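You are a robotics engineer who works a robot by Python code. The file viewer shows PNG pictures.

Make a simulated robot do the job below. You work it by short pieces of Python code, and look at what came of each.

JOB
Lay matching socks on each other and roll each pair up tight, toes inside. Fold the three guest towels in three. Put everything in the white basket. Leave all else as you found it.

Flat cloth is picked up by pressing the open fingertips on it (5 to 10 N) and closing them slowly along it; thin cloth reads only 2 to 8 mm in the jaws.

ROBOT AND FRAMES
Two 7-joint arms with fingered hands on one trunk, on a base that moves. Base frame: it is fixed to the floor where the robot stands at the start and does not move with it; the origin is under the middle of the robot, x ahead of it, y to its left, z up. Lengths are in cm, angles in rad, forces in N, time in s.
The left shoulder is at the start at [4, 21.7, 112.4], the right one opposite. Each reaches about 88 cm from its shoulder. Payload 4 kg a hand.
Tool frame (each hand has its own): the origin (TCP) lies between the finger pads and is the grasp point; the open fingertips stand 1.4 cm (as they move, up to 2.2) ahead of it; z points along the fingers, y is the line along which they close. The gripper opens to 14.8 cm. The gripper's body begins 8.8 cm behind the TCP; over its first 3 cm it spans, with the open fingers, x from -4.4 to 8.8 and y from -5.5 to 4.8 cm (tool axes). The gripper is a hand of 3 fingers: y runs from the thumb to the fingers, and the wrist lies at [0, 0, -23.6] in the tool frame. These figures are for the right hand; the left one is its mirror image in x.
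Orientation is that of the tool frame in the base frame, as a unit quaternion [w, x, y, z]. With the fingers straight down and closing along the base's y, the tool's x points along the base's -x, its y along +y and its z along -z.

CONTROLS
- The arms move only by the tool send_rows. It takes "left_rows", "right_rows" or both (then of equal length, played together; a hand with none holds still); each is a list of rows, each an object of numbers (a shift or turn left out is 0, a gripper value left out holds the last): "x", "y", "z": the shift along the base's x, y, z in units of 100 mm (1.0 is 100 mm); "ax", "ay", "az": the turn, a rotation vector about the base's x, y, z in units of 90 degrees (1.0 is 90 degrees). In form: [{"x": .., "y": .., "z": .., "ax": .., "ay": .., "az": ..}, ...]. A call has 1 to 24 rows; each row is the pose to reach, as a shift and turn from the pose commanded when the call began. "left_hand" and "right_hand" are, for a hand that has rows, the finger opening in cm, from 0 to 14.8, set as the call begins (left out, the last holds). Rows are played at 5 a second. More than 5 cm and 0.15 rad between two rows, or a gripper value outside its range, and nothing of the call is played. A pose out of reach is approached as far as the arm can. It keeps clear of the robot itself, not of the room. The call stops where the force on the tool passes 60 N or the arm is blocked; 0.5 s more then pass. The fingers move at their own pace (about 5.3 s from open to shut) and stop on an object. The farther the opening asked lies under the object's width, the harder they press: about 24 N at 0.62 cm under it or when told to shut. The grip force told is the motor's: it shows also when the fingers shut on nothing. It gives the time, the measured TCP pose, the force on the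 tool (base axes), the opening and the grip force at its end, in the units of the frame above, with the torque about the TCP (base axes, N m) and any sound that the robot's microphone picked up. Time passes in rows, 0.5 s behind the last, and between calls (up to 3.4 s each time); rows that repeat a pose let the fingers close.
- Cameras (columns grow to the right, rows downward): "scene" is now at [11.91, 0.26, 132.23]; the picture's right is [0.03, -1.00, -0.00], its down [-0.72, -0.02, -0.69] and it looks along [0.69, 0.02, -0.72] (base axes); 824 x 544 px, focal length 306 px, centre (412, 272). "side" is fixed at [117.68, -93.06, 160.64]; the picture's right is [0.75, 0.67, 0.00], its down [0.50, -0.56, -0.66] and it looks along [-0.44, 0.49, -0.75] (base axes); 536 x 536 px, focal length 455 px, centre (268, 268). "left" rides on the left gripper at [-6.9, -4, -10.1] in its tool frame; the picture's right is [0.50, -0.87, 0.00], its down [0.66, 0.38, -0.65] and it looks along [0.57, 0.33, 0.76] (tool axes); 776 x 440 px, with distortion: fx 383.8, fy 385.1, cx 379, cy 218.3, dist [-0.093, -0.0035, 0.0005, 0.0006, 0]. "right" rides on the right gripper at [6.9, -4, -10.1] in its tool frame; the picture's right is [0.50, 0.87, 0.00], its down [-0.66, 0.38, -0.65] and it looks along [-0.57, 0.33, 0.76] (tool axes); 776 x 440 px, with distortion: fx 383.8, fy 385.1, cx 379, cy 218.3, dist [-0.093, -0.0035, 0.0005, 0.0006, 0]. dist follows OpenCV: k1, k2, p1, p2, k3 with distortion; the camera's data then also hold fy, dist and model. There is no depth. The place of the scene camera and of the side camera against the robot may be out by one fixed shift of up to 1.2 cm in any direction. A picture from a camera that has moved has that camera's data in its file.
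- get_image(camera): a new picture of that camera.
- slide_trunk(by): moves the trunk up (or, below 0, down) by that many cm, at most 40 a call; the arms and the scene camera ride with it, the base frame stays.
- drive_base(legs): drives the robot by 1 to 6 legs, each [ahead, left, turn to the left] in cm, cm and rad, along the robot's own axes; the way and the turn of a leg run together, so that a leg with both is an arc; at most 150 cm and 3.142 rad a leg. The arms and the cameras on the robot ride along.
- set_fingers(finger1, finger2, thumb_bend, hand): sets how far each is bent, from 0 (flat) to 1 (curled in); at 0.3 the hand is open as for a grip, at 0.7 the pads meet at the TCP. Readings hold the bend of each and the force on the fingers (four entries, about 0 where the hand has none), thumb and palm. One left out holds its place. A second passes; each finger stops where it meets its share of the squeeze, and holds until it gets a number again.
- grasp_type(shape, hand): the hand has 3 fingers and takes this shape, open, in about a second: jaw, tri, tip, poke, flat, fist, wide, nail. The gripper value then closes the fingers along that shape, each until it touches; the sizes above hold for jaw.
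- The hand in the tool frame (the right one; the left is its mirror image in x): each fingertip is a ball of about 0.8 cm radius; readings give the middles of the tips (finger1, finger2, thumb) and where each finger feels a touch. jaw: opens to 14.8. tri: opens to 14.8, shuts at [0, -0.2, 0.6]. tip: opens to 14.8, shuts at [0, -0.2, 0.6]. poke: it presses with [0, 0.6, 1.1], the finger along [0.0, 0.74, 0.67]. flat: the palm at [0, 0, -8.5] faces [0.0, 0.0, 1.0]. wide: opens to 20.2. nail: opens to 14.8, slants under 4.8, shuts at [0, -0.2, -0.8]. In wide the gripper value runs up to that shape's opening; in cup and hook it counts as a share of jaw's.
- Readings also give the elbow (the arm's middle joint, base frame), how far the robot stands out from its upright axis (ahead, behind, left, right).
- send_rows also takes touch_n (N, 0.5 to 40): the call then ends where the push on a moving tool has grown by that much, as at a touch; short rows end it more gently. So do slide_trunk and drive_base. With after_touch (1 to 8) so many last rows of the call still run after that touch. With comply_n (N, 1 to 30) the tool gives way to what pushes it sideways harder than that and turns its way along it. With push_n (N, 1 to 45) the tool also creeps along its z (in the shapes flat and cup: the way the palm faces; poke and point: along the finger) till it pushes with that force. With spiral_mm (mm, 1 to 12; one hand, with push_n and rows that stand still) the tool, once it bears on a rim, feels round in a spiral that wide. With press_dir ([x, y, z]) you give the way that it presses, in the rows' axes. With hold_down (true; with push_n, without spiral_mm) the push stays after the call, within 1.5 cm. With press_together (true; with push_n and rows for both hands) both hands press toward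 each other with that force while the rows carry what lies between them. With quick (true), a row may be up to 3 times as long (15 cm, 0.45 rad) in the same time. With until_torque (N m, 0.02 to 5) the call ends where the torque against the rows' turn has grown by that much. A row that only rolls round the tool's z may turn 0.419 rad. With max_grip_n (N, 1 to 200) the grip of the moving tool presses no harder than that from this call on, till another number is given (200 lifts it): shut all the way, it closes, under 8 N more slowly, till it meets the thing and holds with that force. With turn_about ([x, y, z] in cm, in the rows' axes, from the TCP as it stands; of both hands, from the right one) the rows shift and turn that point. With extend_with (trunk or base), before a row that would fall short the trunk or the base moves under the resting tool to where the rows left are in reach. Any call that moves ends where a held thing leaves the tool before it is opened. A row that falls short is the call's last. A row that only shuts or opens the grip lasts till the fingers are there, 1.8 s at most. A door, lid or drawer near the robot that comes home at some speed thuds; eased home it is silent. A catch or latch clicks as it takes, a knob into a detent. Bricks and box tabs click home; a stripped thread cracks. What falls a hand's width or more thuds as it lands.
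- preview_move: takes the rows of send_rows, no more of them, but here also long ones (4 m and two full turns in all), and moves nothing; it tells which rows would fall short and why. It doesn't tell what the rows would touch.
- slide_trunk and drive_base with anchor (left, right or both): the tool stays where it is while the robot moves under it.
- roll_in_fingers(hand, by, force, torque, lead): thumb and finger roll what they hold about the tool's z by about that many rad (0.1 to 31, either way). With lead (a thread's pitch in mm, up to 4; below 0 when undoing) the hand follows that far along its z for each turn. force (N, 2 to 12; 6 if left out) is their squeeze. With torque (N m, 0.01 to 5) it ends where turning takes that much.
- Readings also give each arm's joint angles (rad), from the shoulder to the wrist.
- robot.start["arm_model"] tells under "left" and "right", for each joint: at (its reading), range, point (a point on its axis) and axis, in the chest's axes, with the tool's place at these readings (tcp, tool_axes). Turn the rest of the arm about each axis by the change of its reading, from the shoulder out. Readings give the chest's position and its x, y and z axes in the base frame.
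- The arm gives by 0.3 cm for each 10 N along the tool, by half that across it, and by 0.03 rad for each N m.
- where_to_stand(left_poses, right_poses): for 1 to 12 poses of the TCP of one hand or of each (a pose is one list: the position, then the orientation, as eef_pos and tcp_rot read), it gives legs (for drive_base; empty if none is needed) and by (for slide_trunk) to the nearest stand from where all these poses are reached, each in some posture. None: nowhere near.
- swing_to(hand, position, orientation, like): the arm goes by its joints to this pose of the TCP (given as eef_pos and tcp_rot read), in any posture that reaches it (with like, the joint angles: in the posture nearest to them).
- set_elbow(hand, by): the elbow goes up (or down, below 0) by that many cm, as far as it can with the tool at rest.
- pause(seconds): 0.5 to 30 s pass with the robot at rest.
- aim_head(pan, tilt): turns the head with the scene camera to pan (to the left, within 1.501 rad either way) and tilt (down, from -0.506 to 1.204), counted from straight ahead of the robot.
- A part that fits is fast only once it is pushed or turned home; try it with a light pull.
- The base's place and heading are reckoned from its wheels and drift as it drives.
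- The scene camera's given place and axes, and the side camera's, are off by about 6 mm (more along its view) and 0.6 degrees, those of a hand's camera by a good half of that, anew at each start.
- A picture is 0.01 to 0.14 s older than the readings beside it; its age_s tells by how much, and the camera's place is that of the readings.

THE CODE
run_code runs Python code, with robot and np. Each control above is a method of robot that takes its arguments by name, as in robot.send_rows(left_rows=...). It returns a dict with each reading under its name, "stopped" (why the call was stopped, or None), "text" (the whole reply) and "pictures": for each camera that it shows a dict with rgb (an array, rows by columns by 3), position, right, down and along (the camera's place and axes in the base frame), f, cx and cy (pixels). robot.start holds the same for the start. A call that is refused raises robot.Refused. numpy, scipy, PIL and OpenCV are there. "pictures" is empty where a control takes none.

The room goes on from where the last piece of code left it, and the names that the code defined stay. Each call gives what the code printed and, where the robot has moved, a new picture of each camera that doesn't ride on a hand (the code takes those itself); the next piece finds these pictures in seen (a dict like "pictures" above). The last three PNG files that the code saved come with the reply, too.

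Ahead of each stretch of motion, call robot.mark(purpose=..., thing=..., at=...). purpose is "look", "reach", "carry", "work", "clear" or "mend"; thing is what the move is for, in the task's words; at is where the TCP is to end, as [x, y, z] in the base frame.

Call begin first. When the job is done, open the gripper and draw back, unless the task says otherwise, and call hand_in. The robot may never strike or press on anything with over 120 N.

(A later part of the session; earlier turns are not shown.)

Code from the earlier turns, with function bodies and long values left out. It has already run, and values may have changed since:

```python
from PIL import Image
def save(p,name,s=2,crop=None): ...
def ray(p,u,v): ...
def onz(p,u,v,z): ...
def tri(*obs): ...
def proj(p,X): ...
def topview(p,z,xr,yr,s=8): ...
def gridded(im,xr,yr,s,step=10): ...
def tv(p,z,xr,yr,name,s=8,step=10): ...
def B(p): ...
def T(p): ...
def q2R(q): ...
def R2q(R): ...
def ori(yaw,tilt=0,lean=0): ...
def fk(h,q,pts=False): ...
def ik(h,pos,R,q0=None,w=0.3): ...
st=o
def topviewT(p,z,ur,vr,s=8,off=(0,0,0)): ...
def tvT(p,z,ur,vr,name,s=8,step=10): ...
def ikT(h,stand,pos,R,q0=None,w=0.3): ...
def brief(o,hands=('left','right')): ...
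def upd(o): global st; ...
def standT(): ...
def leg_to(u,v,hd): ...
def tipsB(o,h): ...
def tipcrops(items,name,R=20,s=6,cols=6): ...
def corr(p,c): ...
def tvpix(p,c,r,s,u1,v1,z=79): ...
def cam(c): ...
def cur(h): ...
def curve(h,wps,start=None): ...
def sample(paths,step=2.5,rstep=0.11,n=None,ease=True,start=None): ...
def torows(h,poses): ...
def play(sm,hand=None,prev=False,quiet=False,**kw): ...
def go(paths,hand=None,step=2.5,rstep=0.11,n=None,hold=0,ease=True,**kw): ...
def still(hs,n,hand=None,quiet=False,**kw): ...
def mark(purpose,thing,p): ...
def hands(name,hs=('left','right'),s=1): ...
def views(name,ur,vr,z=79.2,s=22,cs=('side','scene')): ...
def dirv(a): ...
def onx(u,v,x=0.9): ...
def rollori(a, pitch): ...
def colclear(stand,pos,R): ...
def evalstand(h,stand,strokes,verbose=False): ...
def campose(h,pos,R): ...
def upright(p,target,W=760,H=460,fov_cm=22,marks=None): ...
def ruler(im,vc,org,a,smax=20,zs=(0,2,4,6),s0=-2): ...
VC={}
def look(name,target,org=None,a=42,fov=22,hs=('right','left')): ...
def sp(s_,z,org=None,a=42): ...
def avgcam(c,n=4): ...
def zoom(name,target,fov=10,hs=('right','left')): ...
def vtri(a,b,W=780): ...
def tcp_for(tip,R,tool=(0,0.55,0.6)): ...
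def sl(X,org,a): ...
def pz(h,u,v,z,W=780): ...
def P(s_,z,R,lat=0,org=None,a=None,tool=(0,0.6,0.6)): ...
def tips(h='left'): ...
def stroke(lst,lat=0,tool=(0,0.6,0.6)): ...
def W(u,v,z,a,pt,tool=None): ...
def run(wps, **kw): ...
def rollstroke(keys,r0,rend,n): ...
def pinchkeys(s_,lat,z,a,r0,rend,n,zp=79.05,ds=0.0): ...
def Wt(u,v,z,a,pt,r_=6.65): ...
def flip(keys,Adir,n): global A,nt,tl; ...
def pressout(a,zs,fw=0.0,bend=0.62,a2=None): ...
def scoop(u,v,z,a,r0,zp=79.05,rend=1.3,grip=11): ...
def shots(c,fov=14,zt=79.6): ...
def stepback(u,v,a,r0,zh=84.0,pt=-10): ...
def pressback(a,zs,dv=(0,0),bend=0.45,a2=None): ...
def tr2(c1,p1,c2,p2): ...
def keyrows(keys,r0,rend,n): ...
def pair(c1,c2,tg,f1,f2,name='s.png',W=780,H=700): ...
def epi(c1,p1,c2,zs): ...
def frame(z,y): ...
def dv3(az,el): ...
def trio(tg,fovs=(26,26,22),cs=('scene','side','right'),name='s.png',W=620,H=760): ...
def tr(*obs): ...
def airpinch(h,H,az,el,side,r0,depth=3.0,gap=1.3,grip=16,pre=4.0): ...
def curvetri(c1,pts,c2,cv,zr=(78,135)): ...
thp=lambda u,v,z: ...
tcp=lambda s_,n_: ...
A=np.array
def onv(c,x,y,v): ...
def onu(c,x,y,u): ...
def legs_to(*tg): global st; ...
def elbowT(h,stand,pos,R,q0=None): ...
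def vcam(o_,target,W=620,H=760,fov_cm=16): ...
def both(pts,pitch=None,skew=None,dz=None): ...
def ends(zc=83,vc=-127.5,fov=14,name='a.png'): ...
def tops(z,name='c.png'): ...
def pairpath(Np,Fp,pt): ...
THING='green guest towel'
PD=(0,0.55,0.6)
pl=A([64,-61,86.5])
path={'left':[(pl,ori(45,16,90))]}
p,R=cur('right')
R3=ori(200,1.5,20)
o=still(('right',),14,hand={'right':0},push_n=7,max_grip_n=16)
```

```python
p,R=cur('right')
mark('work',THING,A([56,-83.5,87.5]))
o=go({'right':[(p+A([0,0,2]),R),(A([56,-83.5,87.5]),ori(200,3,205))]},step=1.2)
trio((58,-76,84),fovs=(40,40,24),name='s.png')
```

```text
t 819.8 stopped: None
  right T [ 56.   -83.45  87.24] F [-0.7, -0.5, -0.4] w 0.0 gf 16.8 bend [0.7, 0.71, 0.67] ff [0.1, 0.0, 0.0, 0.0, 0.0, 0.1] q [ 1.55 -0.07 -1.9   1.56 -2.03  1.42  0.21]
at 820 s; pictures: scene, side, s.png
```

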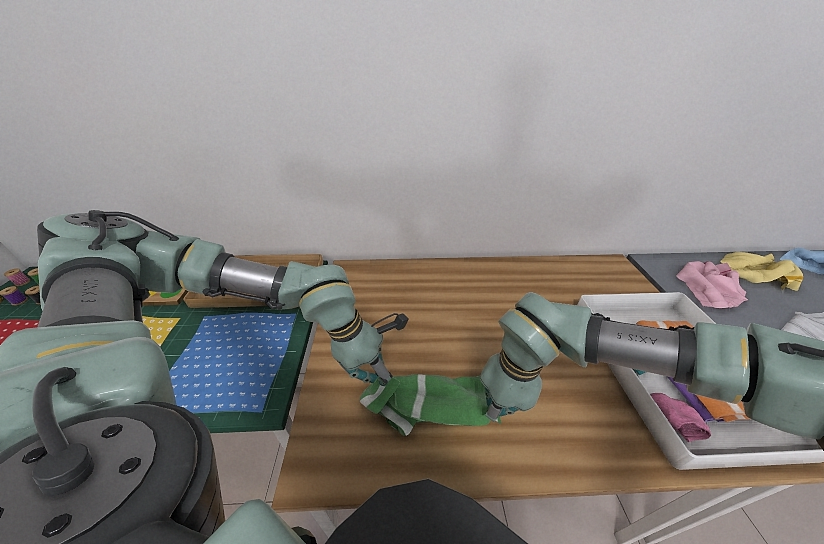

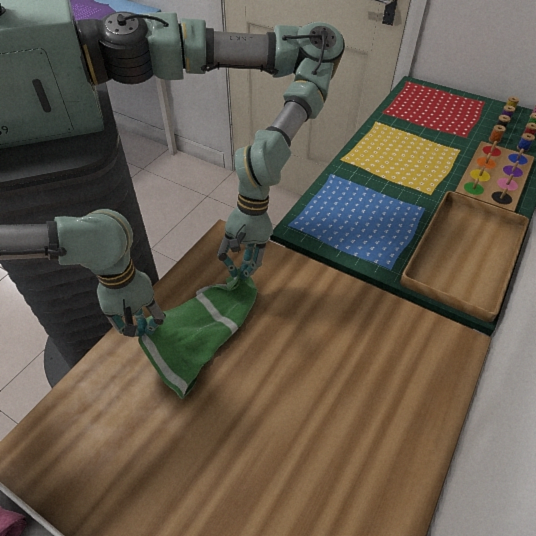

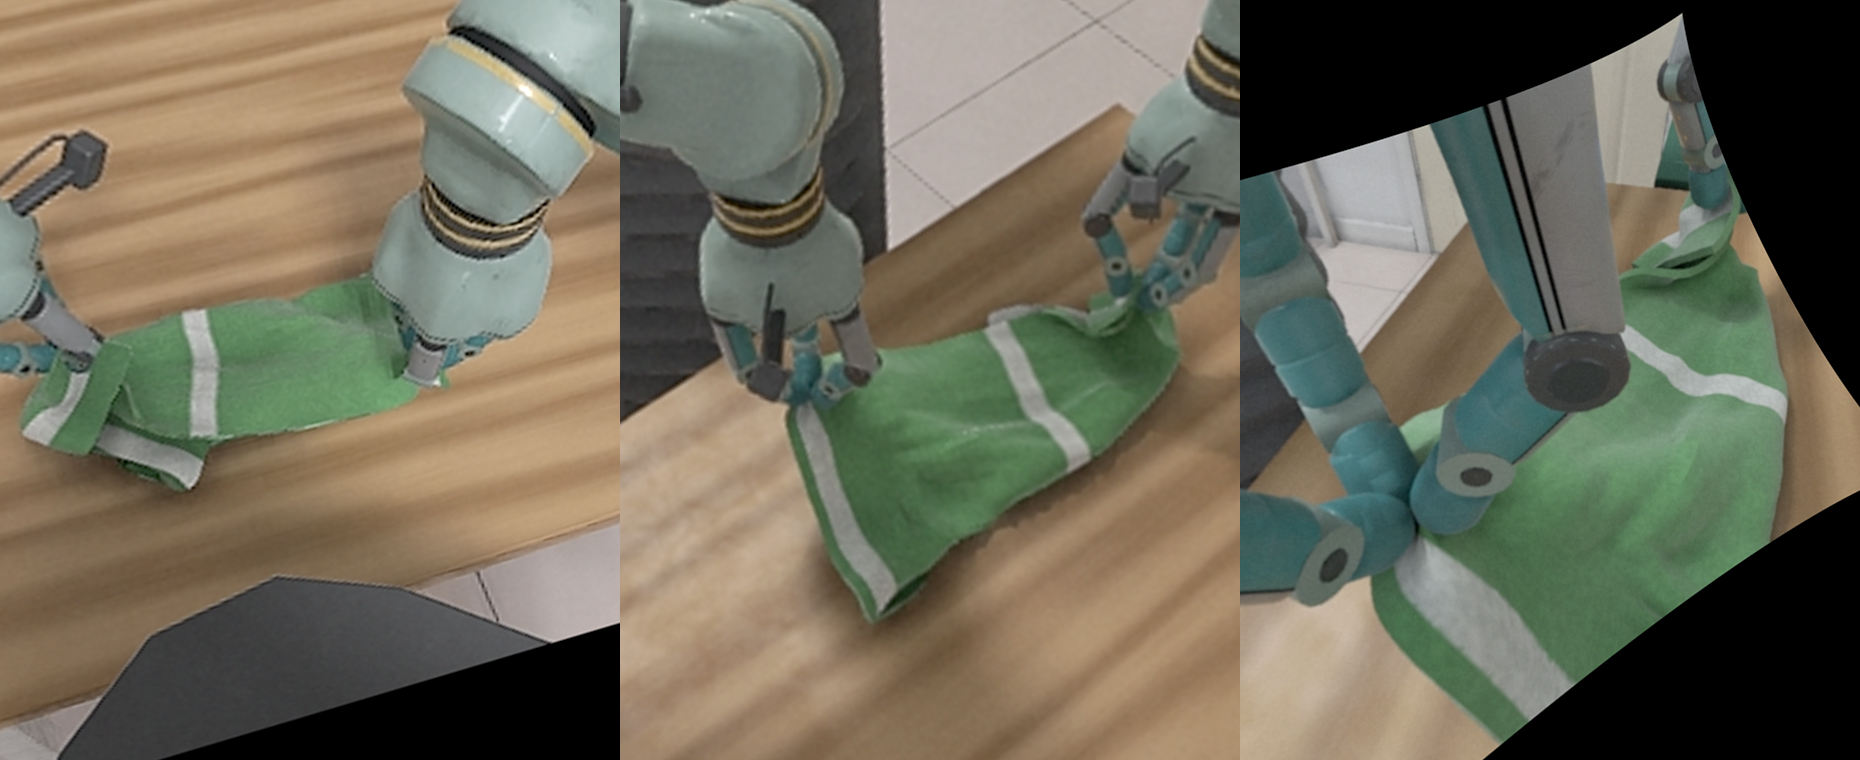

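```python
path={'left':[(A([65,-63,94]),ori(10,12,110)),(A([68,-66.5,102]),ori(-40,10,150)),(A([72,-70,107.5]),ori(-90,12,180))],
      'right':[(A([59,-87.5,94.5]),ori(204,8,200)),(A([65,-93,102]),ori(210,16,195)),(A([72,-98,107.5]),ori(216,24,190))]}
r=go(path,prev=True)
S=standT()
for h in path:
    for p,R in path[h]: print(h,elbowT(h,S,p,R))
if 'every row is in reach' in r['text']:
    mark('work',THING,path['right'][-1][0])
    go(path,step=1.8,rstep=0.12)
    trio((72,-84,96),fovs=(50,50,40),name='s.png')
```

```text
24 rows; left hand would fall short: row 20, 21, 22, 23, 24 (row 20: joint 3, 7 at its end (1 is at the shoulder); short by 0.5 cm and 0.052 rad; another posture of the arm reaches the last pose; with extend_with the robot looks for a place from which the rows are in reach)
left fingertips at the last pose, as now bent (base frame): [[83.3, -55.8, 106.6], [84.2, -55.9, 106.8], [83.4, -54.1, 106.9]]
right fingertips at the last pose, as now bent (base frame): [[89.2, -83.7, 106.8], [88.6, -82.9, 106.7], [89.8, -82.3, 107.5]]
left (array([ 1.45,  1.36, -1.62,  2.33, -2.23,  1.53, -1.74]), 0.0, array([ 32.5, -51.4, 121.4]), array([ 62.7, -30.6, 120.1]), array([ 63.3, -58.4, 117.1]))
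left (array([ 1.64,  1.17, -1.52,  2.23, -2.27,  1.93, -2.74]), 0.0, array([ 32.5, -51.4, 121.4]), array([ 66. , -36.7, 122.8]), array([ 64.5, -64.5, 125.2]))
left (array([ 2.43,  0.74, -2.52,  2.24, -2.02,  1.3 , -2.95]), 5.5, array([ 32.5, -51.4, 121.4]), array([ 62.8, -45.7, 141.3]), array([ 60.8, -70. , 127.7]))
right (array([ 1.66,  0.02, -1.82,  1.54, -1.94,  1.42,  0.01]), 0.0, array([  5.5, -85.2, 121.4]), array([  35.3, -106.3,  124.2]), array([ 55.9, -88.6, 117.8]))
right (array([ 1.75,  0.06, -1.76,  1.35, -1.83,  1.39, -0.31]), 0.0, array([  5.5, -85.2, 121.4]), array([  34. , -107.3,  127.7]), array([ 58.7, -94.7, 124.7]))
right (array([ 1.79,  0.  , -1.75,  1.01, -1.72,  1.33, -0.68]), 0.0, array([  5.5, -85.2, 121.4]), array([  35.2, -105.3,  129. ]), array([ 62.6, -99.7, 129. ]))
at 820 s; pictures: scene, side
```

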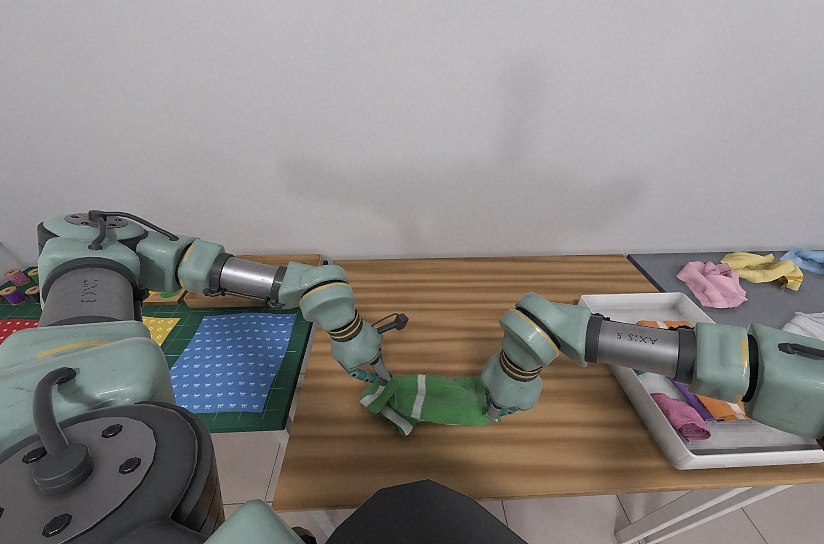

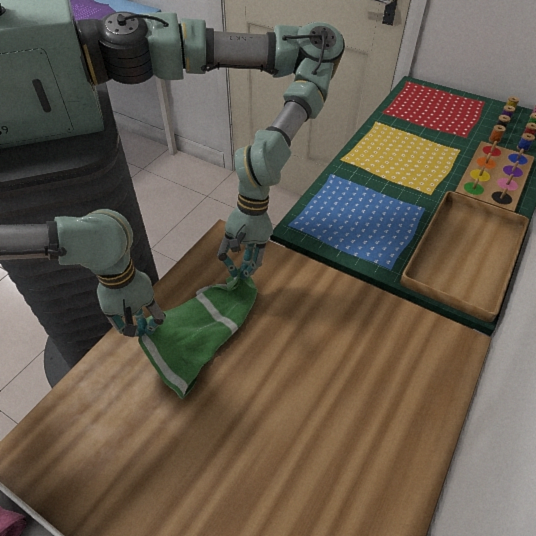

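```python
for p,tl,ln in (((72,-70,107.5),8,180),((72,-70,107.5),8,270),((66,-70,98),5,270),((60,-70,90),5,300),((54.5,-70,81),8,0),((54.5,-70,81),12,320),((54.5,-73,81),5,0)):
    for yaw in (-30,-50,-70):
        q,e,_,el,wr=elbowT('left',S,A(p),ori(yaw,tl,ln));print(p,tl,ln,yaw,q,e,el)
print(robot.start['arm_model']['left'].keys() if isinstance(robot.start['arm_model']['left'],dict) else '')
```

```text
(72, -70, 107.5) 8 180 -30 [ 1.75  0.99 -1.51  1.95 -2.29  2.17 -2.8 ] 0.0 [ 67.8 -42.5 125.7]
(72, -70, 107.5) 8 180 -50 [ 2.17  0.94 -2.09  1.95 -1.93  1.73 -2.95] 0.03 [ 65.8 -42.3 133.6]
(72, -70, 107.5) 8 180 -70 [ 2.44  0.78 -2.52  2.08 -1.77  1.31 -2.95] 2.92 [ 62.8 -44.4 140.8]
(72, -70, 107.5) 8 270 -30 [ 1.82  0.9  -1.64  1.76 -2.22  2.28 -2.95] 0.0 [ 68.2 -45.8 127.5]
(72, -70, 107.5) 8 270 -50 [ 2.36  0.71 -2.48  1.85 -1.58  1.51 -2.95] 1.75 [ 63.7 -47.6 140.3]
(72, -70, 107.5) 8 270 -70 [ 2.4   0.7  -2.52  2.03 -1.69  1.37 -2.95] 5.5 [ 63.  -47.5 141.4]
(66, -70, 98) 5 270 -30 [ 1.59  0.95 -1.59  2.05 -2.22  2.02 -2.57] 0.0 [ 68.4 -44.2 121.8]
(66, -70, 98) 5 270 -50 [ 1.59  0.95 -1.6   2.05 -2.22  2.02 -2.92] 0.0 [ 68.4 -44.2 121.8]
(66, -70, 98) 5 270 -70 [ 2.22  0.72 -2.52  2.08 -1.68  1.22 -2.95] 0.74 [ 65.7 -48.7 136.8]
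(60, -70, 90) 5 300 -30 [ 1.42  0.92 -1.68  2.18 -2.27  1.81 -2.29] 0.0 [ 68.4 -45.2 117.6]
(60, -70, 90) 5 300 -50 [ 1.42  0.92 -1.68  2.18 -2.26  1.81 -2.64] 0.0 [ 68.4 -45.2 117.6]
(60, -70, 90) 5 300 -70 [ 1.49  0.92 -1.76  2.18 -2.22  1.74 -2.95] 0.0 [ 68.6 -45.4 118.9]
(54.5, -70, 81) 8 0 -30 [ 1.23  0.9  -1.78  2.19 -2.33  1.5  -2.09] 0.0 [ 67.5 -45.1 112.5]
(54.5, -70, 81) 8 0 -50 [ 1.23  0.9  -1.78  2.19 -2.33  1.5  -2.44] 0.0 [ 67.5 -45.1 112.5]
(54.5, -70, 81) 8 0 -70 [ 1.23  0.9  -1.78  2.19 -2.33  1.5  -2.79] 0.0 [ 67.5 -45.1 112.5]
(54.5, -70, 81) 12 320 -30 [ 1.24  0.82 -1.77  2.1  -2.28  1.64 -2.17] 0.0 [ 67.8 -48.2 112.1]
(54.5, -70, 81) 12 320 -50 [ 1.24  0.82 -1.77  2.1  -2.28  1.64 -2.51] 0.0 [ 67.8 -48.2 112.1]
(54.5, -70, 81) 12 320 -70 [ 1.24  0.82 -1.77  2.1  -2.28  1.64 -2.86] 0.0 [ 67.8 -48.2 112.2]
(54.5, -73, 81) 5 0 -30 [ 1.23  0.81 -1.77  2.16 -2.39  1.55 -2.04] 0.0 [ 67.8 -48.5 111.9]
(54.5, -73, 81) 5 0 -50 [ 1.23  0.81 -1.77  2.16 -2.39  1.55 -2.39] 0.0 [ 67.8 -48.5 111.9]
(54.5, -73, 81) 5 0 -70 [ 1.23  0.81 -1.77  2.16 -2.39  1.55 -2.74] 0.0 [ 67.8 -48.5 111.9]
dict_keys(['at', 'range', 'point', 'axis', 'slides', 'tcp', 'tool_axes'])
at 820 s; pictures: none, as the robot has not moved
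```

```python
path={'left':[(A([65,-63,94]),ori(20,12,110)),(A([68,-66.5,102]),ori(-8,9,150)),(A([72,-70,107.5]),ori(-32,8,180))],
      'right':[(A([59,-87.5,94.5]),ori(204,8,200)),(A([65,-93,102]),ori(210,16,195)),(A([72,-98,107.5]),ori(216,24,190))]}
r=go(path,prev=True)
if 'every row is in reach' in r['text']:
    mark('work',THING,path['right'][-1][0])
    go(path,step=1.7,rstep=0.11)
    trio((72,-84,96),fovs=(50,50,40),name='s.png')
```

```text
15 rows; every row is in reach
left fingertips at the last pose, as now bent (base frame): [[83.5, -56.2, 106.7], [84.0, -55.5, 106.8], [82.1, -55.1, 106.7]]
right fingertips at the last pose, as now bent (base frame): [[89.2, -83.7, 106.8], [88.6, -82.9, 106.7], [89.8, -82.3, 107.5]]
t 824.5 stopped: None
  left T [ 72.04 -70.06 107.48] F [-0.6, 0.8, -0.1] w 0.1 gf 16.0 bend [0.71, 0.69, 0.65] ff [0.2, 0.0, 0.0, 0.1, 0.0, 0.0] q [ 1.97  0.99 -1.8   1.97 -2.1   1.94 -2.7 ]
  right T [ 72.06 -98.06 107.48] F [-0.8, 0.8, -1.9] w 0.37 gf 0.0 bend [0.7, 0.71, 0.66] ff [0.1, 0.0, 0.0, 0.1, 0.1, 0.0] q [ 1.77  0.02 -1.7   1.04 -1.8   1.36 -0.66]
at 825 s; pictures: scene, side, s.png
```

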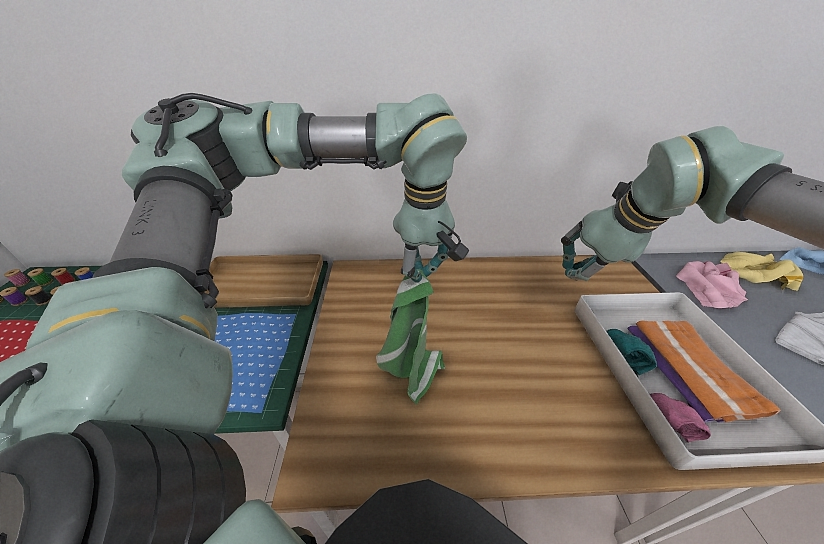

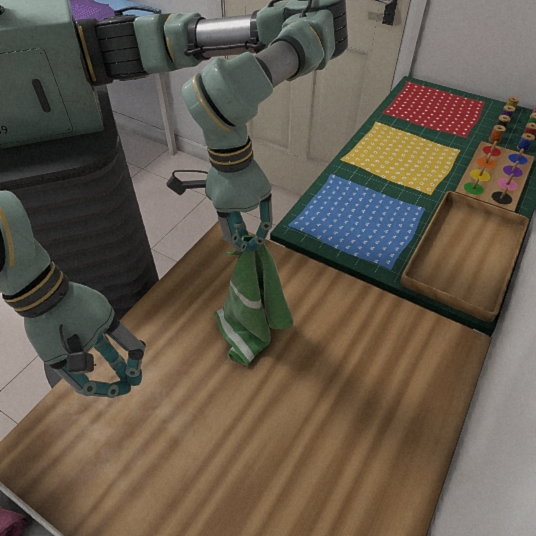

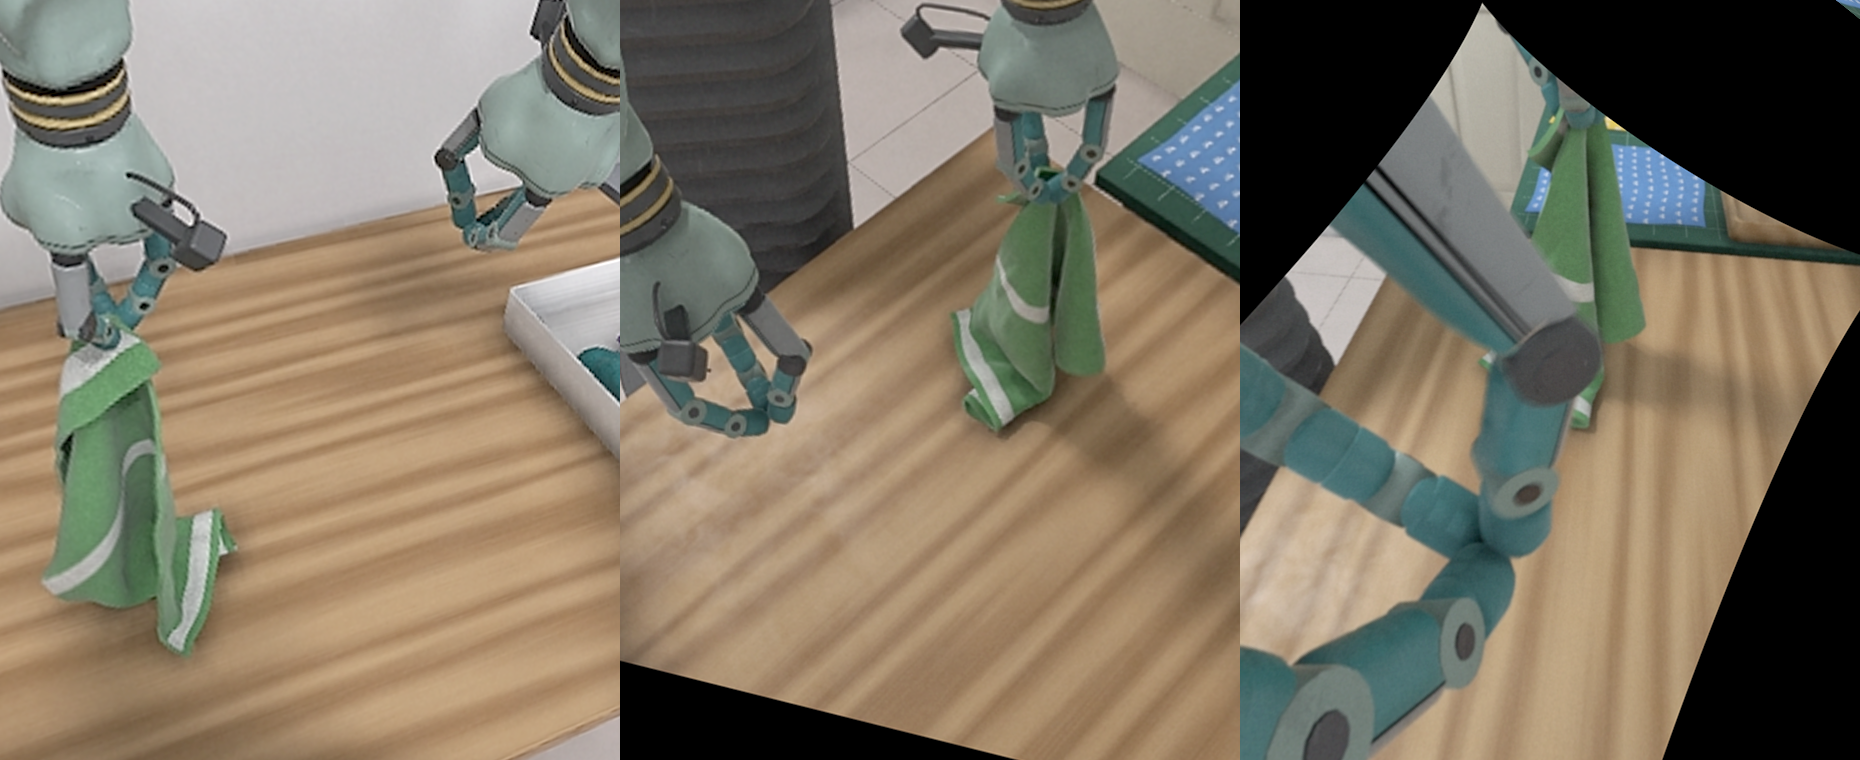

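```python
trio((67,-72,84),fovs=(26,26,26),cs=('scene','side','left'),name='s.png')
a,VC['right']=upright(avgcam('right'),(67,-72,84),W=700,H=760,fov_cm=26)
Image.fromarray(a).save('a.png')
```

```text
at 826 s; pictures: s.png, a.png
```

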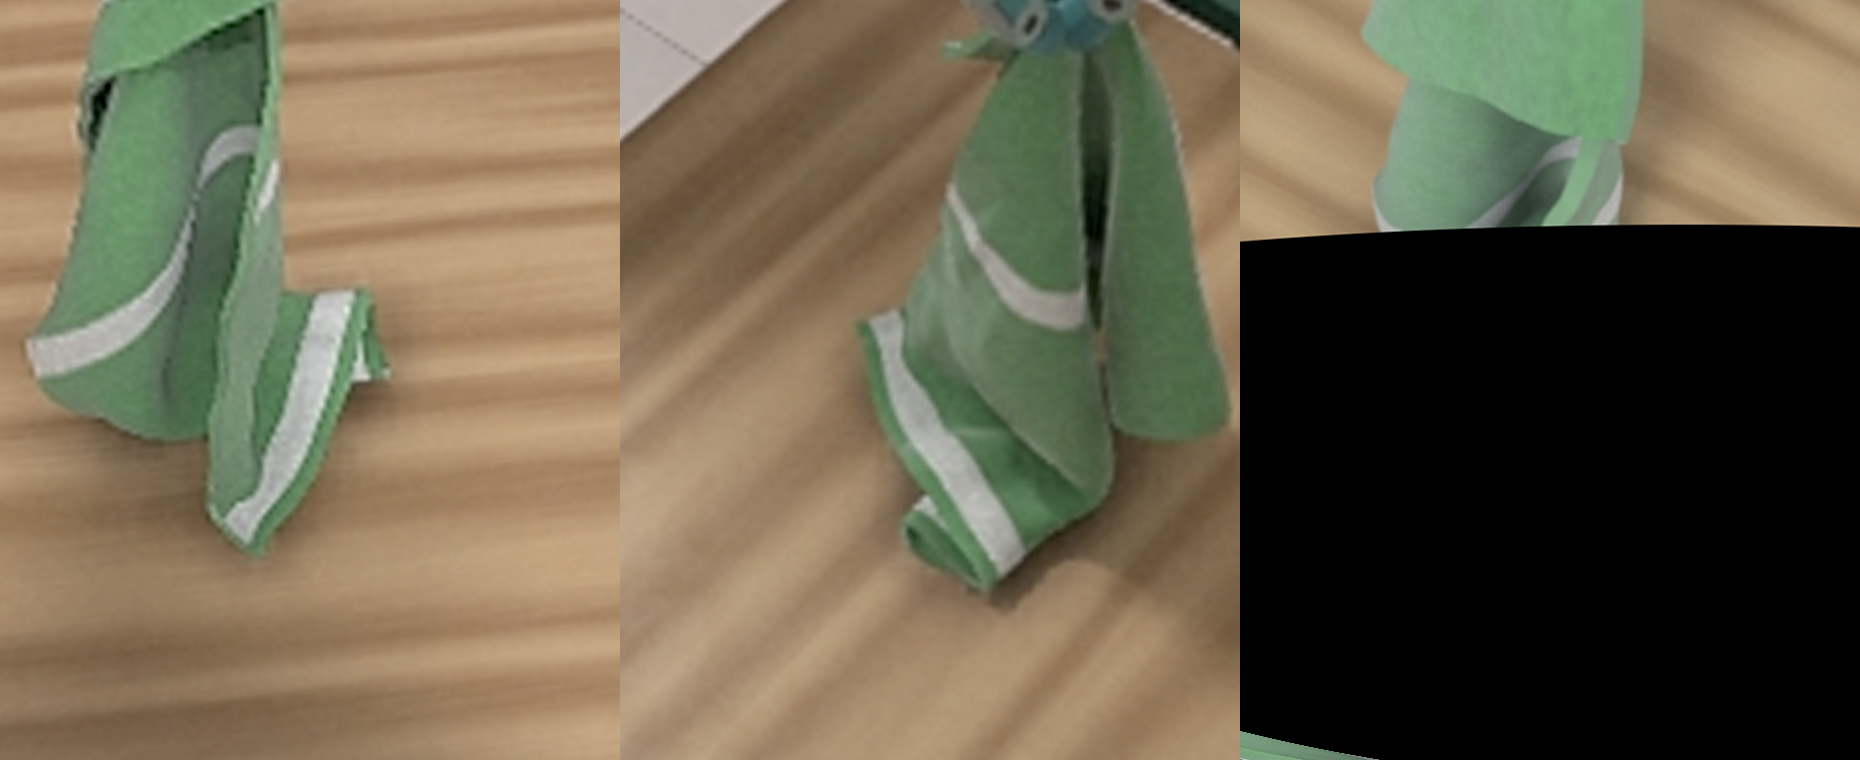

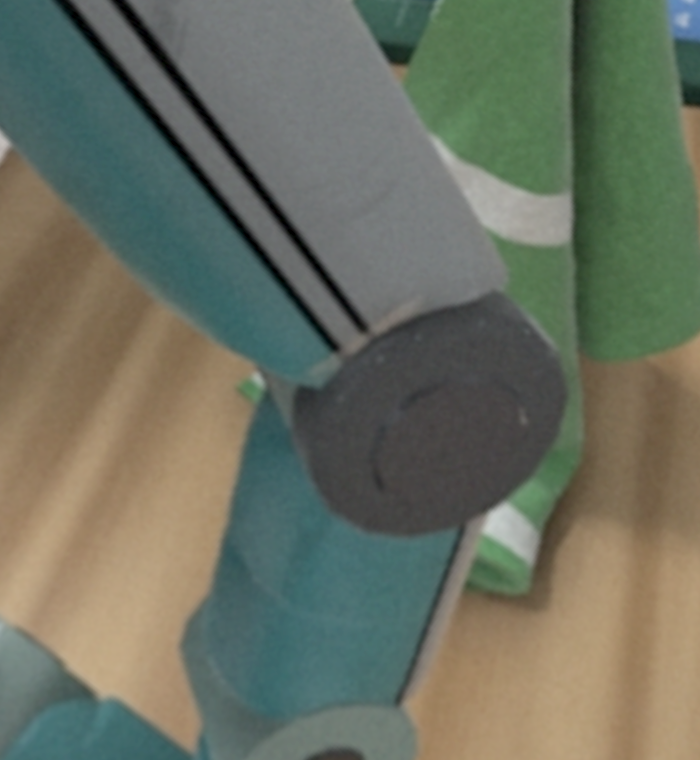

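```python
print('F',tr(('scene',257,556),('side',856-620,321)),tr(('scene',257,556),('right',238,387)))
print('stripe end',tr(('scene',226,524),('side',900-620,312)))
print('mid stripe',tr(('scene',262,205),('side',948-620,200)))
print('hem fold',tr(('scene',368,290),('side',988-620,588)))
print('long edge',curvetri('scene',[(208,500),(212,420),(222,330),(240,250),(258,170),(268,90)],'side',[(900-620,312),(912-620,280),(930-620,240),(948-620,195),(975-620,130),(1005-620,60)],zr=(78,110)))
print('hem',curvetri('scene',[(275,530),(300,495),(325,450),(345,400),(358,340)],'side',[(856-620,321),(868-620,380),(885-620,440),(915-620,480),(950-620,530),(988-620,588)],zr=(77,100)))
```

```text
F (array([ 60.87, -69.27,  80.14]), array([0.34, 0.34])) (array([ 61.53, -69.13,  79.  ]), array([0.16, 0.16]))
stripe end (array([ 62.31, -68.04,  80.7 ]), array([0.23, 0.23]))
mid stripe (array([ 67.23, -70.63,  95.17]), array([0.41, 0.41]))
hem fold (array([ 73.92, -76.03,  80.01]), array([0.44, 0.44]))
long edge [([62.4, -67.2, 83.0], 0.3), ([63.7, -67.7, 87.1], 0.2), ([65.0, -68.4, 91.2], 0.2), ([66.2, -69.3, 94.4], 0.3), ([67.3, -70.2, 97.4], 0.5), ([68.3, -70.7, 100.4], 0.5)]
hem [([61.5, -69.8, 81.4], 10.4), ([62.2, -71.0, 82.9], 3.2), ([63.0, -72.1, 84.8], 0.2), ([70.2, -74.1, 77.0], 1.1), ([73.1, -75.1, 77.6], 7.4)]
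at 826 s; pictures: none, as the robot has not moved
```

```python
print(robot.start['arm_model']['right']['range'])
tip=A([63.6,-68.4,79.2])
for yaw,tl,ln in ((205,20,230),(205,25,235),(215,25,235),(215,30,240),(205,15,240),(205,0,240)):
    R=ori(yaw,tl,ln);p=tcp_for(tip,R,PD);print(yaw,tl,ln,elbowT('right',S,p,R))
    go({'right':[(A([65,-84,96]),ori(210,25,215)),(p+A([-0.5,-2,4]),R),(p,R)]},prev=True)
```

```text
[[-1.15192, 2.96706], [-0.40143, 2.56563], [-2.56563, 2.56563], [0.03491, 2.51327], [-2.86234, 2.86234], [-2.86234, 2.86234], [-3.00197, 3.00197]]
205 20 230 (array([ 1.26, -0.35, -1.87,  1.13, -2.06,  1.09,  0.15]), 0.0, array([  5.5, -85.2, 121.4]), array([ 39.6, -93. , 110.5]), array([ 58.8, -74.5, 102.1]))
19 rows; every row is in reach
right fingertips at the last pose, as now bent (base frame): [[75.5, -56.1, 79.2], [74.7, -55.0, 79.4], [76.0, -55.0, 79.6]]
205 25 235 (array([ 1.28, -0.31, -1.91,  1.17, -1.93,  0.94,  0.17]), 0.0, array([  5.5, -85.2, 121.4]), array([ 39.2, -94.7, 110.9]), array([ 58.2, -76.6, 101.3]))
19 rows; every row is in reach
right fingertips at the last pose, as now bent (base frame): [[75.5, -56.1, 79.2], [74.7, -55.0, 79.4], [76.0, -55.0, 79.7]]
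215 25 235 (array([ 1.28, -0.31, -1.91,  1.17, -1.93,  0.93, -0.  ]), 0.0, array([  5.5, -85.2, 121.4]), array([ 39.3, -94.7, 110.9]), array([ 58.2, -76.5, 101.3]))
19 rows; every row is in reach
right fingertips at the last pose, as now bent (base frame): [[75.6, -56.0, 79.2], [74.6, -55.1, 79.4], [75.9, -54.9, 79.7]]
215 30 240 (array([ 1.26, -0.26, -1.91,  1.18, -1.82,  0.84, -0.07]), 0.0, array([  5.5, -85.2, 121.4]), array([ 38.6, -96.2, 110.2]), array([ 58. , -78.6, 100.4]))
19 rows; every row is in reach
right fingertips at the last pose, as now bent (base frame): [[75.6, -56.0, 79.2], [74.6, -55.1, 79.5], [75.8, -54.9, 79.8]]
205 15 240 (array([ 1.08, -0.35, -1.58,  1.07, -2.39,  1.43, -0.1 ]), 0.94, array([  5.5, -85.2, 121.4]), array([ 38.1, -91.6, 106. ]), array([ 59.8, -74.5, 102.5]))
19 rows; every row is in reach
right fingertips at the last pose, as now bent (base frame): [[75.5, -56.1, 79.2], [74.7, -55.0, 79.4], [76.0, -55.0, 79.5]]
205 0 240 (array([ 1.08, -0.35, -1.57,  1.14, -2.56,  1.62, -0.09]), 4.71, array([  5.5, -85.2, 121.4]), array([ 38. , -91.6, 105.8]), array([ 58.7, -73. , 103.3]))
19 rows; right hand would fall short: row 16, 17, 18, 19 (row 16: joint 2 at its end (1 is at the shoulder); short by 2.4 cm and 0.052 rad; no clear posture reaches the last pose from here; it does with the base 7.1 cm ahead and 7.1 to the left; it does with the tool turned by [0.157, -0.209, 0.0] rad about the base axes; with extend_with the robot looks for a place from which the rows are in reach)
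right fingertips at the last pose, as now bent (base frame): [[75.5, -56.0, 79.2], [74.7, -55.0, 79.2], [76.0, -54.9, 79.2]]
at 826 s; pictures: scene, side
```

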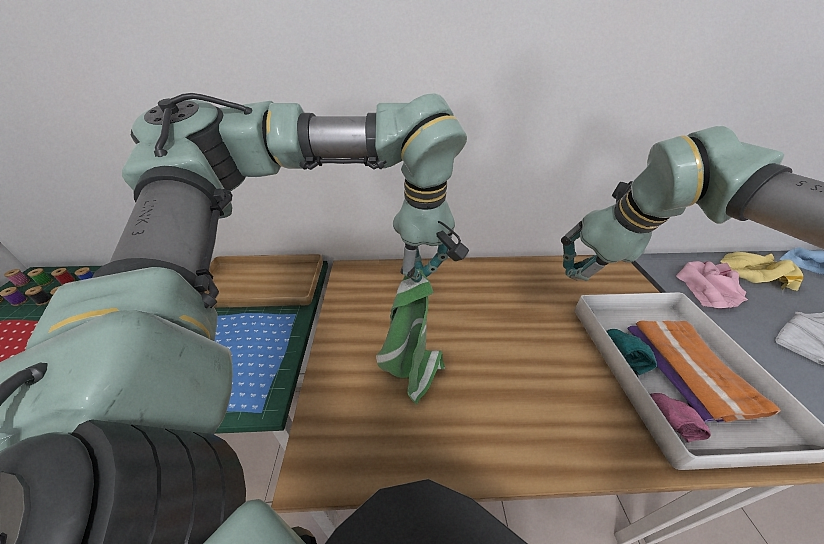

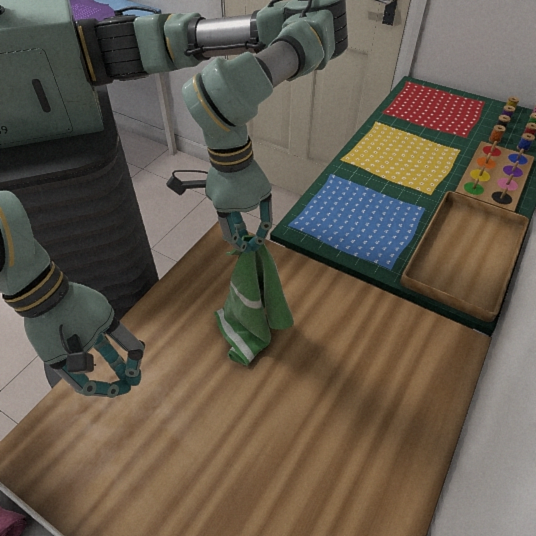

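```python
R1=ori(240,22,238)
ph=tcp_for(A([62.6,-70.0,83.2]),R1,PD)
path={'left':[(A([72,-65,105]),ori(-30,8,160)),(A([71.5,-60.5,101.5]),ori(-28,9,130)),(A([71,-58.5,99.5]),ori(-28,10,120))],
      'right':[(A([66.5,-87,98]),ori(225,24,208)),(A([63,-75,88.5]),ori(236,23,230)),(ph,R1)]}
r=go(path,prev=True)
if 'every row is in reach' in r['text']:
    mark('mend',THING,ph)
    go(path,step=2.2,hand={'right':2.0})
    o=upd(robot.set_fingers(finger1=0.68,finger2=0.68,thumb_bend=0.48,hand='right'))
    print([T(x).round(2) for x in tipsB(o,'right')])
    trio((65,-67,81),fovs=(30,30,22),name='s.png')
    Image.fromarray(np.hstack([tvT(avgcam(c,6),78.6,(56,78),(-80,-56),None,36,2) for c in ('scene','right')])).save('b.png')
```

```text
17 rows; every row is in reach
left fingertips at the last pose, as now bent (base frame): [[80.5, -45.1, 98.9], [80.9, -44.2, 98.6], [78.9, -44.2, 98.7]]
right fingertips at the last pose, as now bent (base frame): [[74.9, -57.5, 83.3], [73.7, -57.0, 83.3], [74.7, -56.3, 83.7]]
t 830.4 stopped: None
  left T [ 71.02 -58.48  99.52] F [-0.3, 0.0, -0.2] w 0.1 gf 15.9 bend [0.71, 0.69, 0.65] ff [0.1, 0.0, 0.1, 0.0, 0.1, 0.1] q [ 1.83  1.44 -1.82  2.17 -2.12  1.68 -2.73]
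  right T [ 62.69 -69.74  83.96] F [0.2, 0.2, -1.1] w 2.04 gf 0.1 bend [0.65, 0.65, 0.65] ff [0.0, 0.1, 0.0, 0.0, 0.0, 0.0] q [ 1.35 -0.26 -1.84  1.29 -1.98  1.08 -0.43]
[array([ 63.45, -70.61,  83.2 ]), array([ 61.64, -69.48,  83.14]), array([ 65.03, -65.6 ,  85.26])]
at 832 s; pictures: scene, side, s.png, b.png
```

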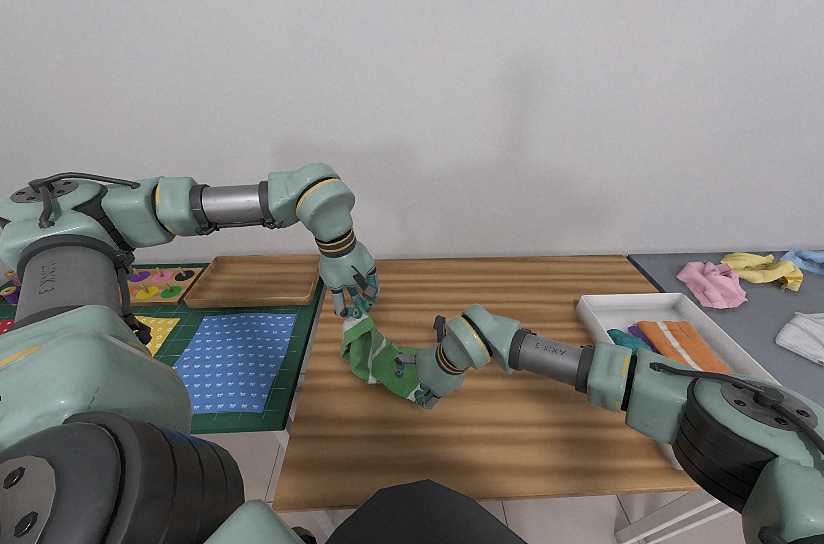

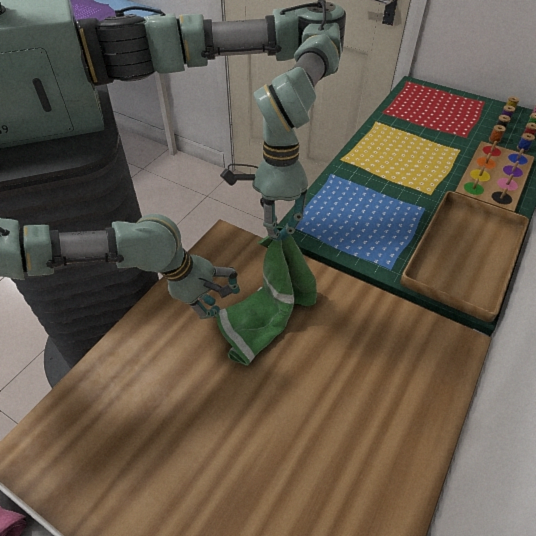

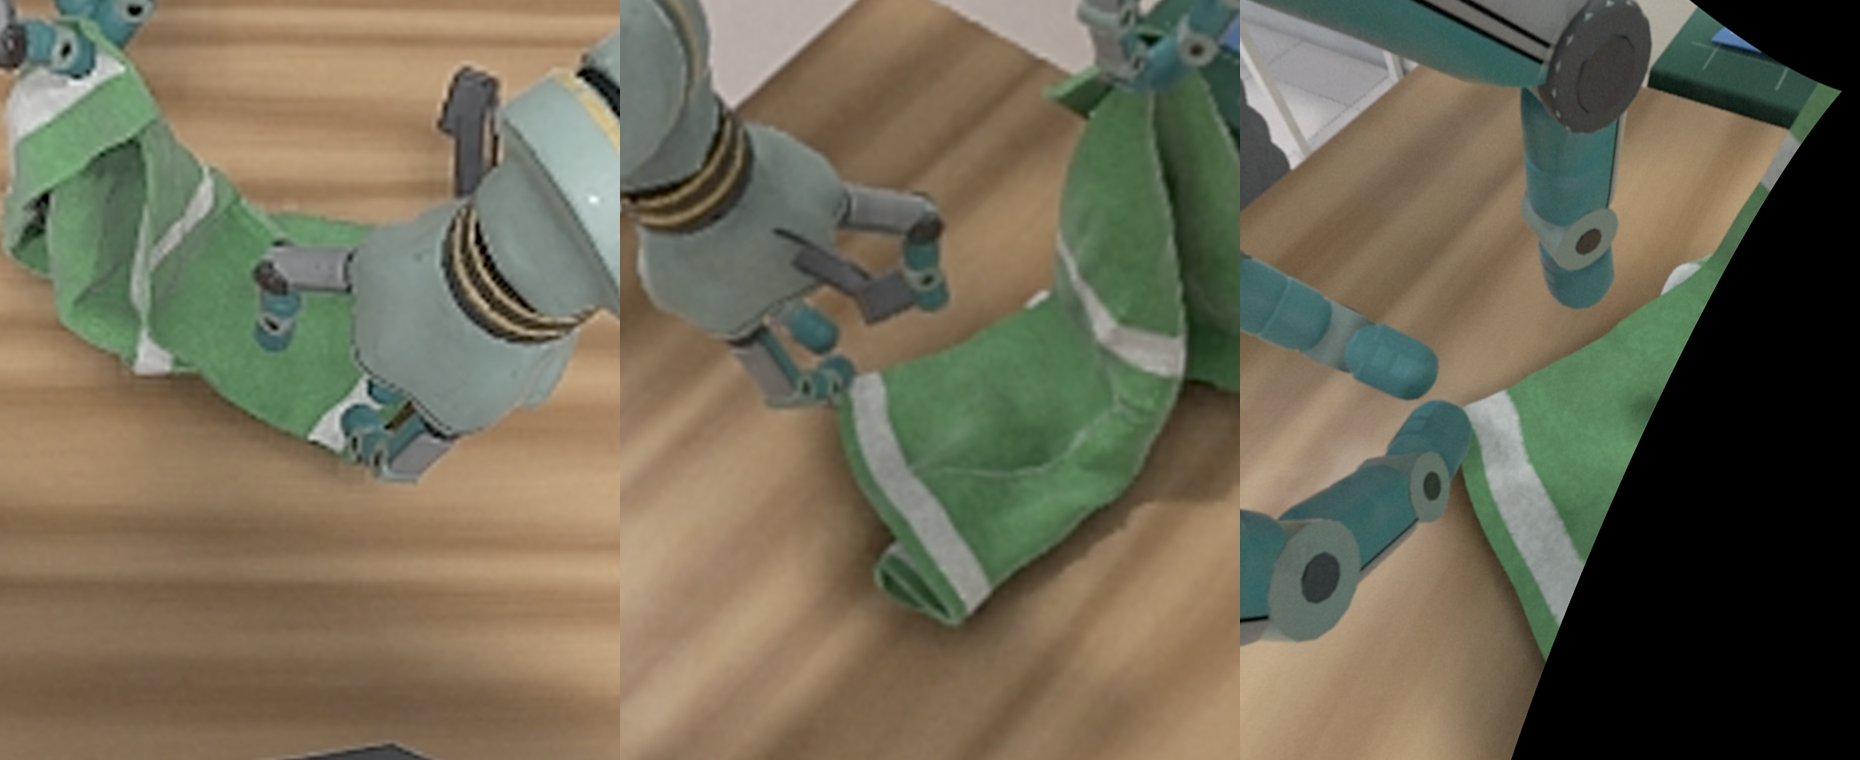

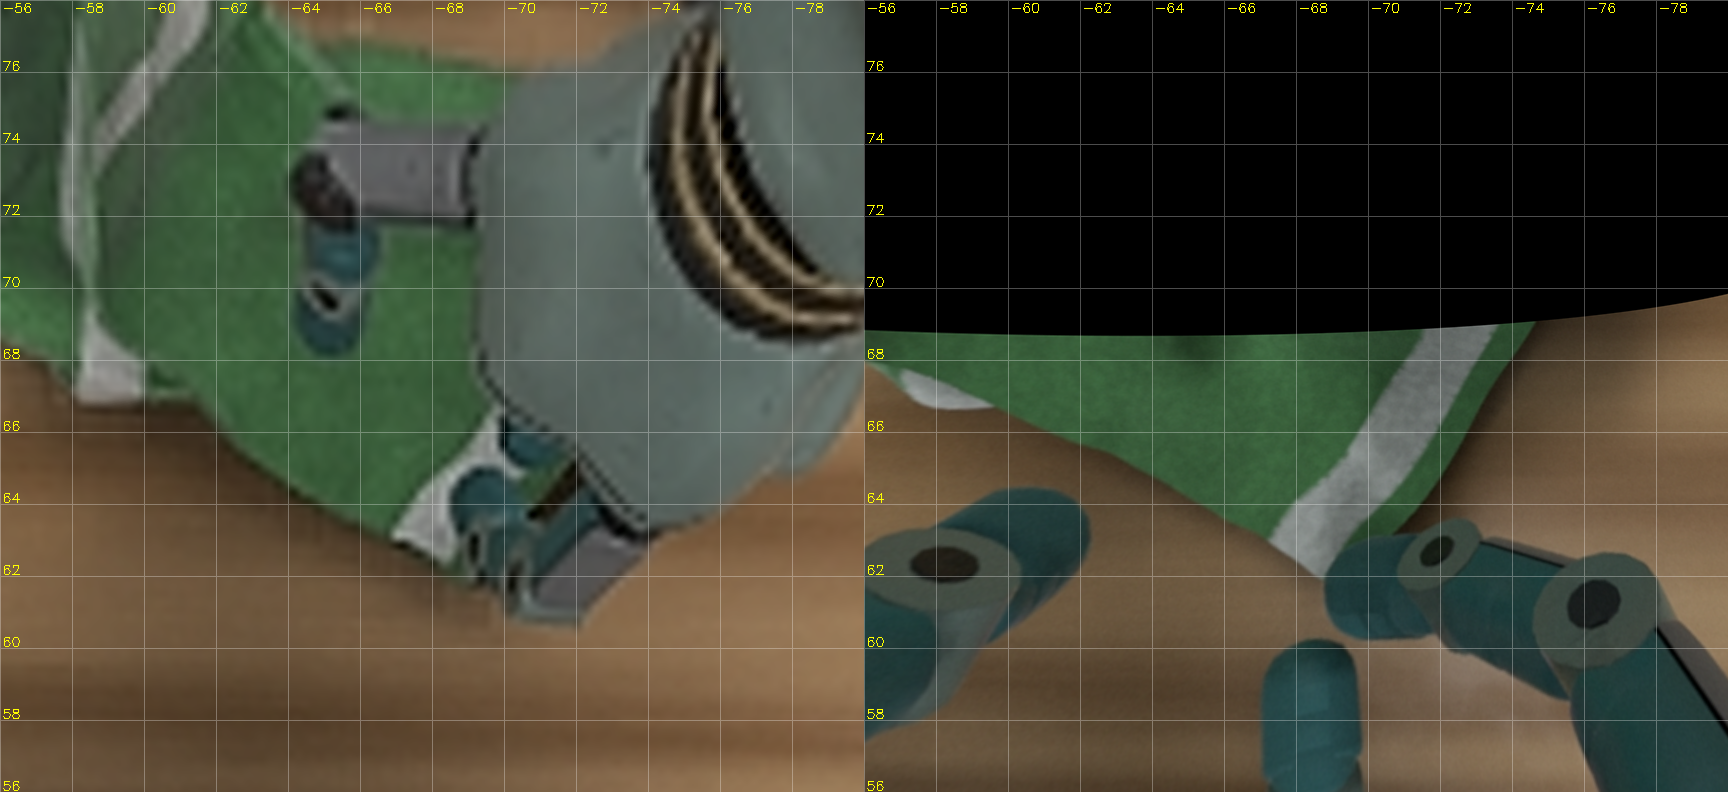

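```python
p2=tcp_for(A([64.2,-69.0,78.75]),R1,PD)
mark('mend',THING,p2)
o=go({'right':[(tcp_for(A([64.1,-69.1,80.6]),R1,PD),R1),(p2,R1)]},step=0.8,touch_n=4)
print([T(x).round(2) for x in tipsB(o,'right')])
p,R=cur('right');tipc=p+R.apply(PD);tipc[2]=min(tipc[2],79.2)-0.12;print(tipc)
d=A([np.cos(np.radians(245)),np.sin(np.radians(245)),0])
Rm=ori(241,16,240);R2=ori(242,0,240)
path={'right':[(tcp_for(tipc+1.0*d,R1,PD),R1),(tcp_for(tipc+10.5*d,Rm,PD),Rm),(tcp_for(tipc+12*d,R2,PD),R2)],
      'left':[(A([70.9,-58.8,99]),ori(-28,10,120)),(A([69.3,-62.5,92]),ori(-28,12,100)),(A([69,-63,91]),ori(-28,12,100))]}
r=go(path,prev=True,step=0.9,rstep=0.07)
```

```text
t 834.8 stopped: stopped in row 8 (right hand): the force on the tool changed by as much as was asked; the commanded pose now lies on the row's line, as far along as the tool got
  right T [ 64.36 -68.75  79.88] F [-0.6, 0.2, 1.3] w 4.01 gf 0.1 bend [0.68, 0.69, 0.48] ff [0.0, 0.0, 0.0, 0.0, 0.1, 0.0] q [ 1.26 -0.33 -1.87  1.09 -1.95  1.04 -0.55]
[array([ 65.07, -69.48,  79.3 ]), array([ 63.37, -68.42,  79.08]), array([ 66.7 , -64.62,  81.17])]
[ 64.22926304 -69.00272493  78.99772264]
18 rows; every row is in reach
left fingertips at the last pose, as now bent (base frame): [[79.3, -50.0, 90.3], [79.7, -49.1, 90.1], [77.7, -49.1, 90.2]]
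right fingertips at the last pose, as now bent (base frame): [[73.7, -68.1, 79.1], [71.8, -67.5, 79.0], [74.3, -62.6, 79.0]]
at 835 s; pictures: scene, side
```

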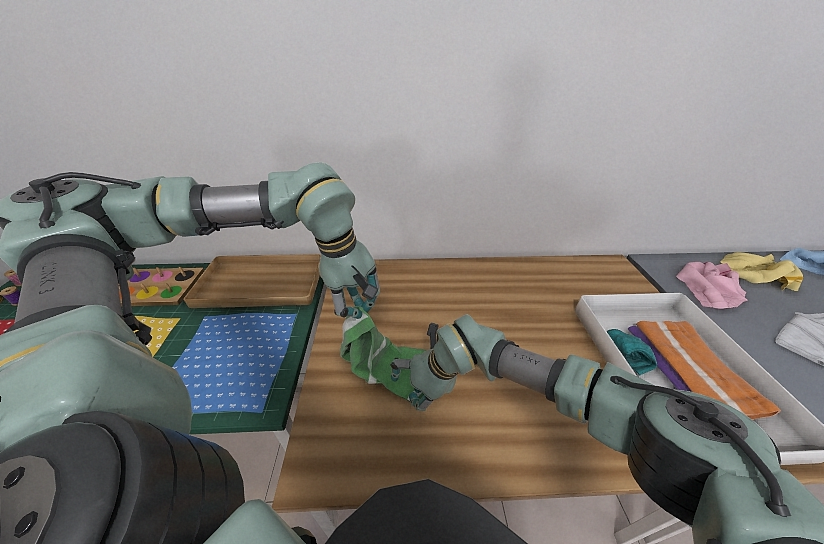

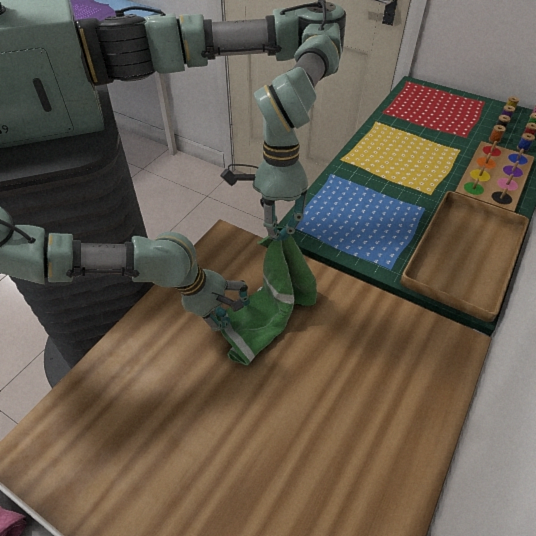

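```python
mark('mend',THING,path['right'][-1][0])
o=go(path,step=0.9,rstep=0.07)
print([T(x).round(2) for x in tipsB(o,'right')])
trio((61,-77,80),fovs=(30,30,20),name='s.png')
Image.fromarray(np.hstack([tvT(avgcam(c,6),78.6,(52,74),(-88,-64),None,36,2) for c in ('scene','right')])).save('b.png')
```

```text
t 838.8 stopped: None
  right T [ 59.42 -79.39  79.72] F [-0.4, 1.5, 2.5] w 3.91 gf 0.1 bend [0.69, 0.69, 0.48] ff [0.1, 0.0, 0.1, 0.1, 0.0, 0.0] q [ 1.42 -0.3  -2.05  1.18 -1.92  1.31 -0.61]
  left T [ 69.01 -62.98  91.05] F [0.1, 0.5, 0.2] w 0.1 gf 15.8 bend [0.71, 0.7, 0.65] ff [0.1, 0.0, 0.1, 0.1, 0.0, 0.1] q [ 1.58  1.33 -1.86  2.15 -2.13  1.33 -2.48]
[array([ 60.13, -80.23,  79.23]), array([ 58.48, -79.33,  79.29]), array([ 61.7 , -75.07,  79.15])]
at 839 s; pictures: scene, side, s.png, b.png
```

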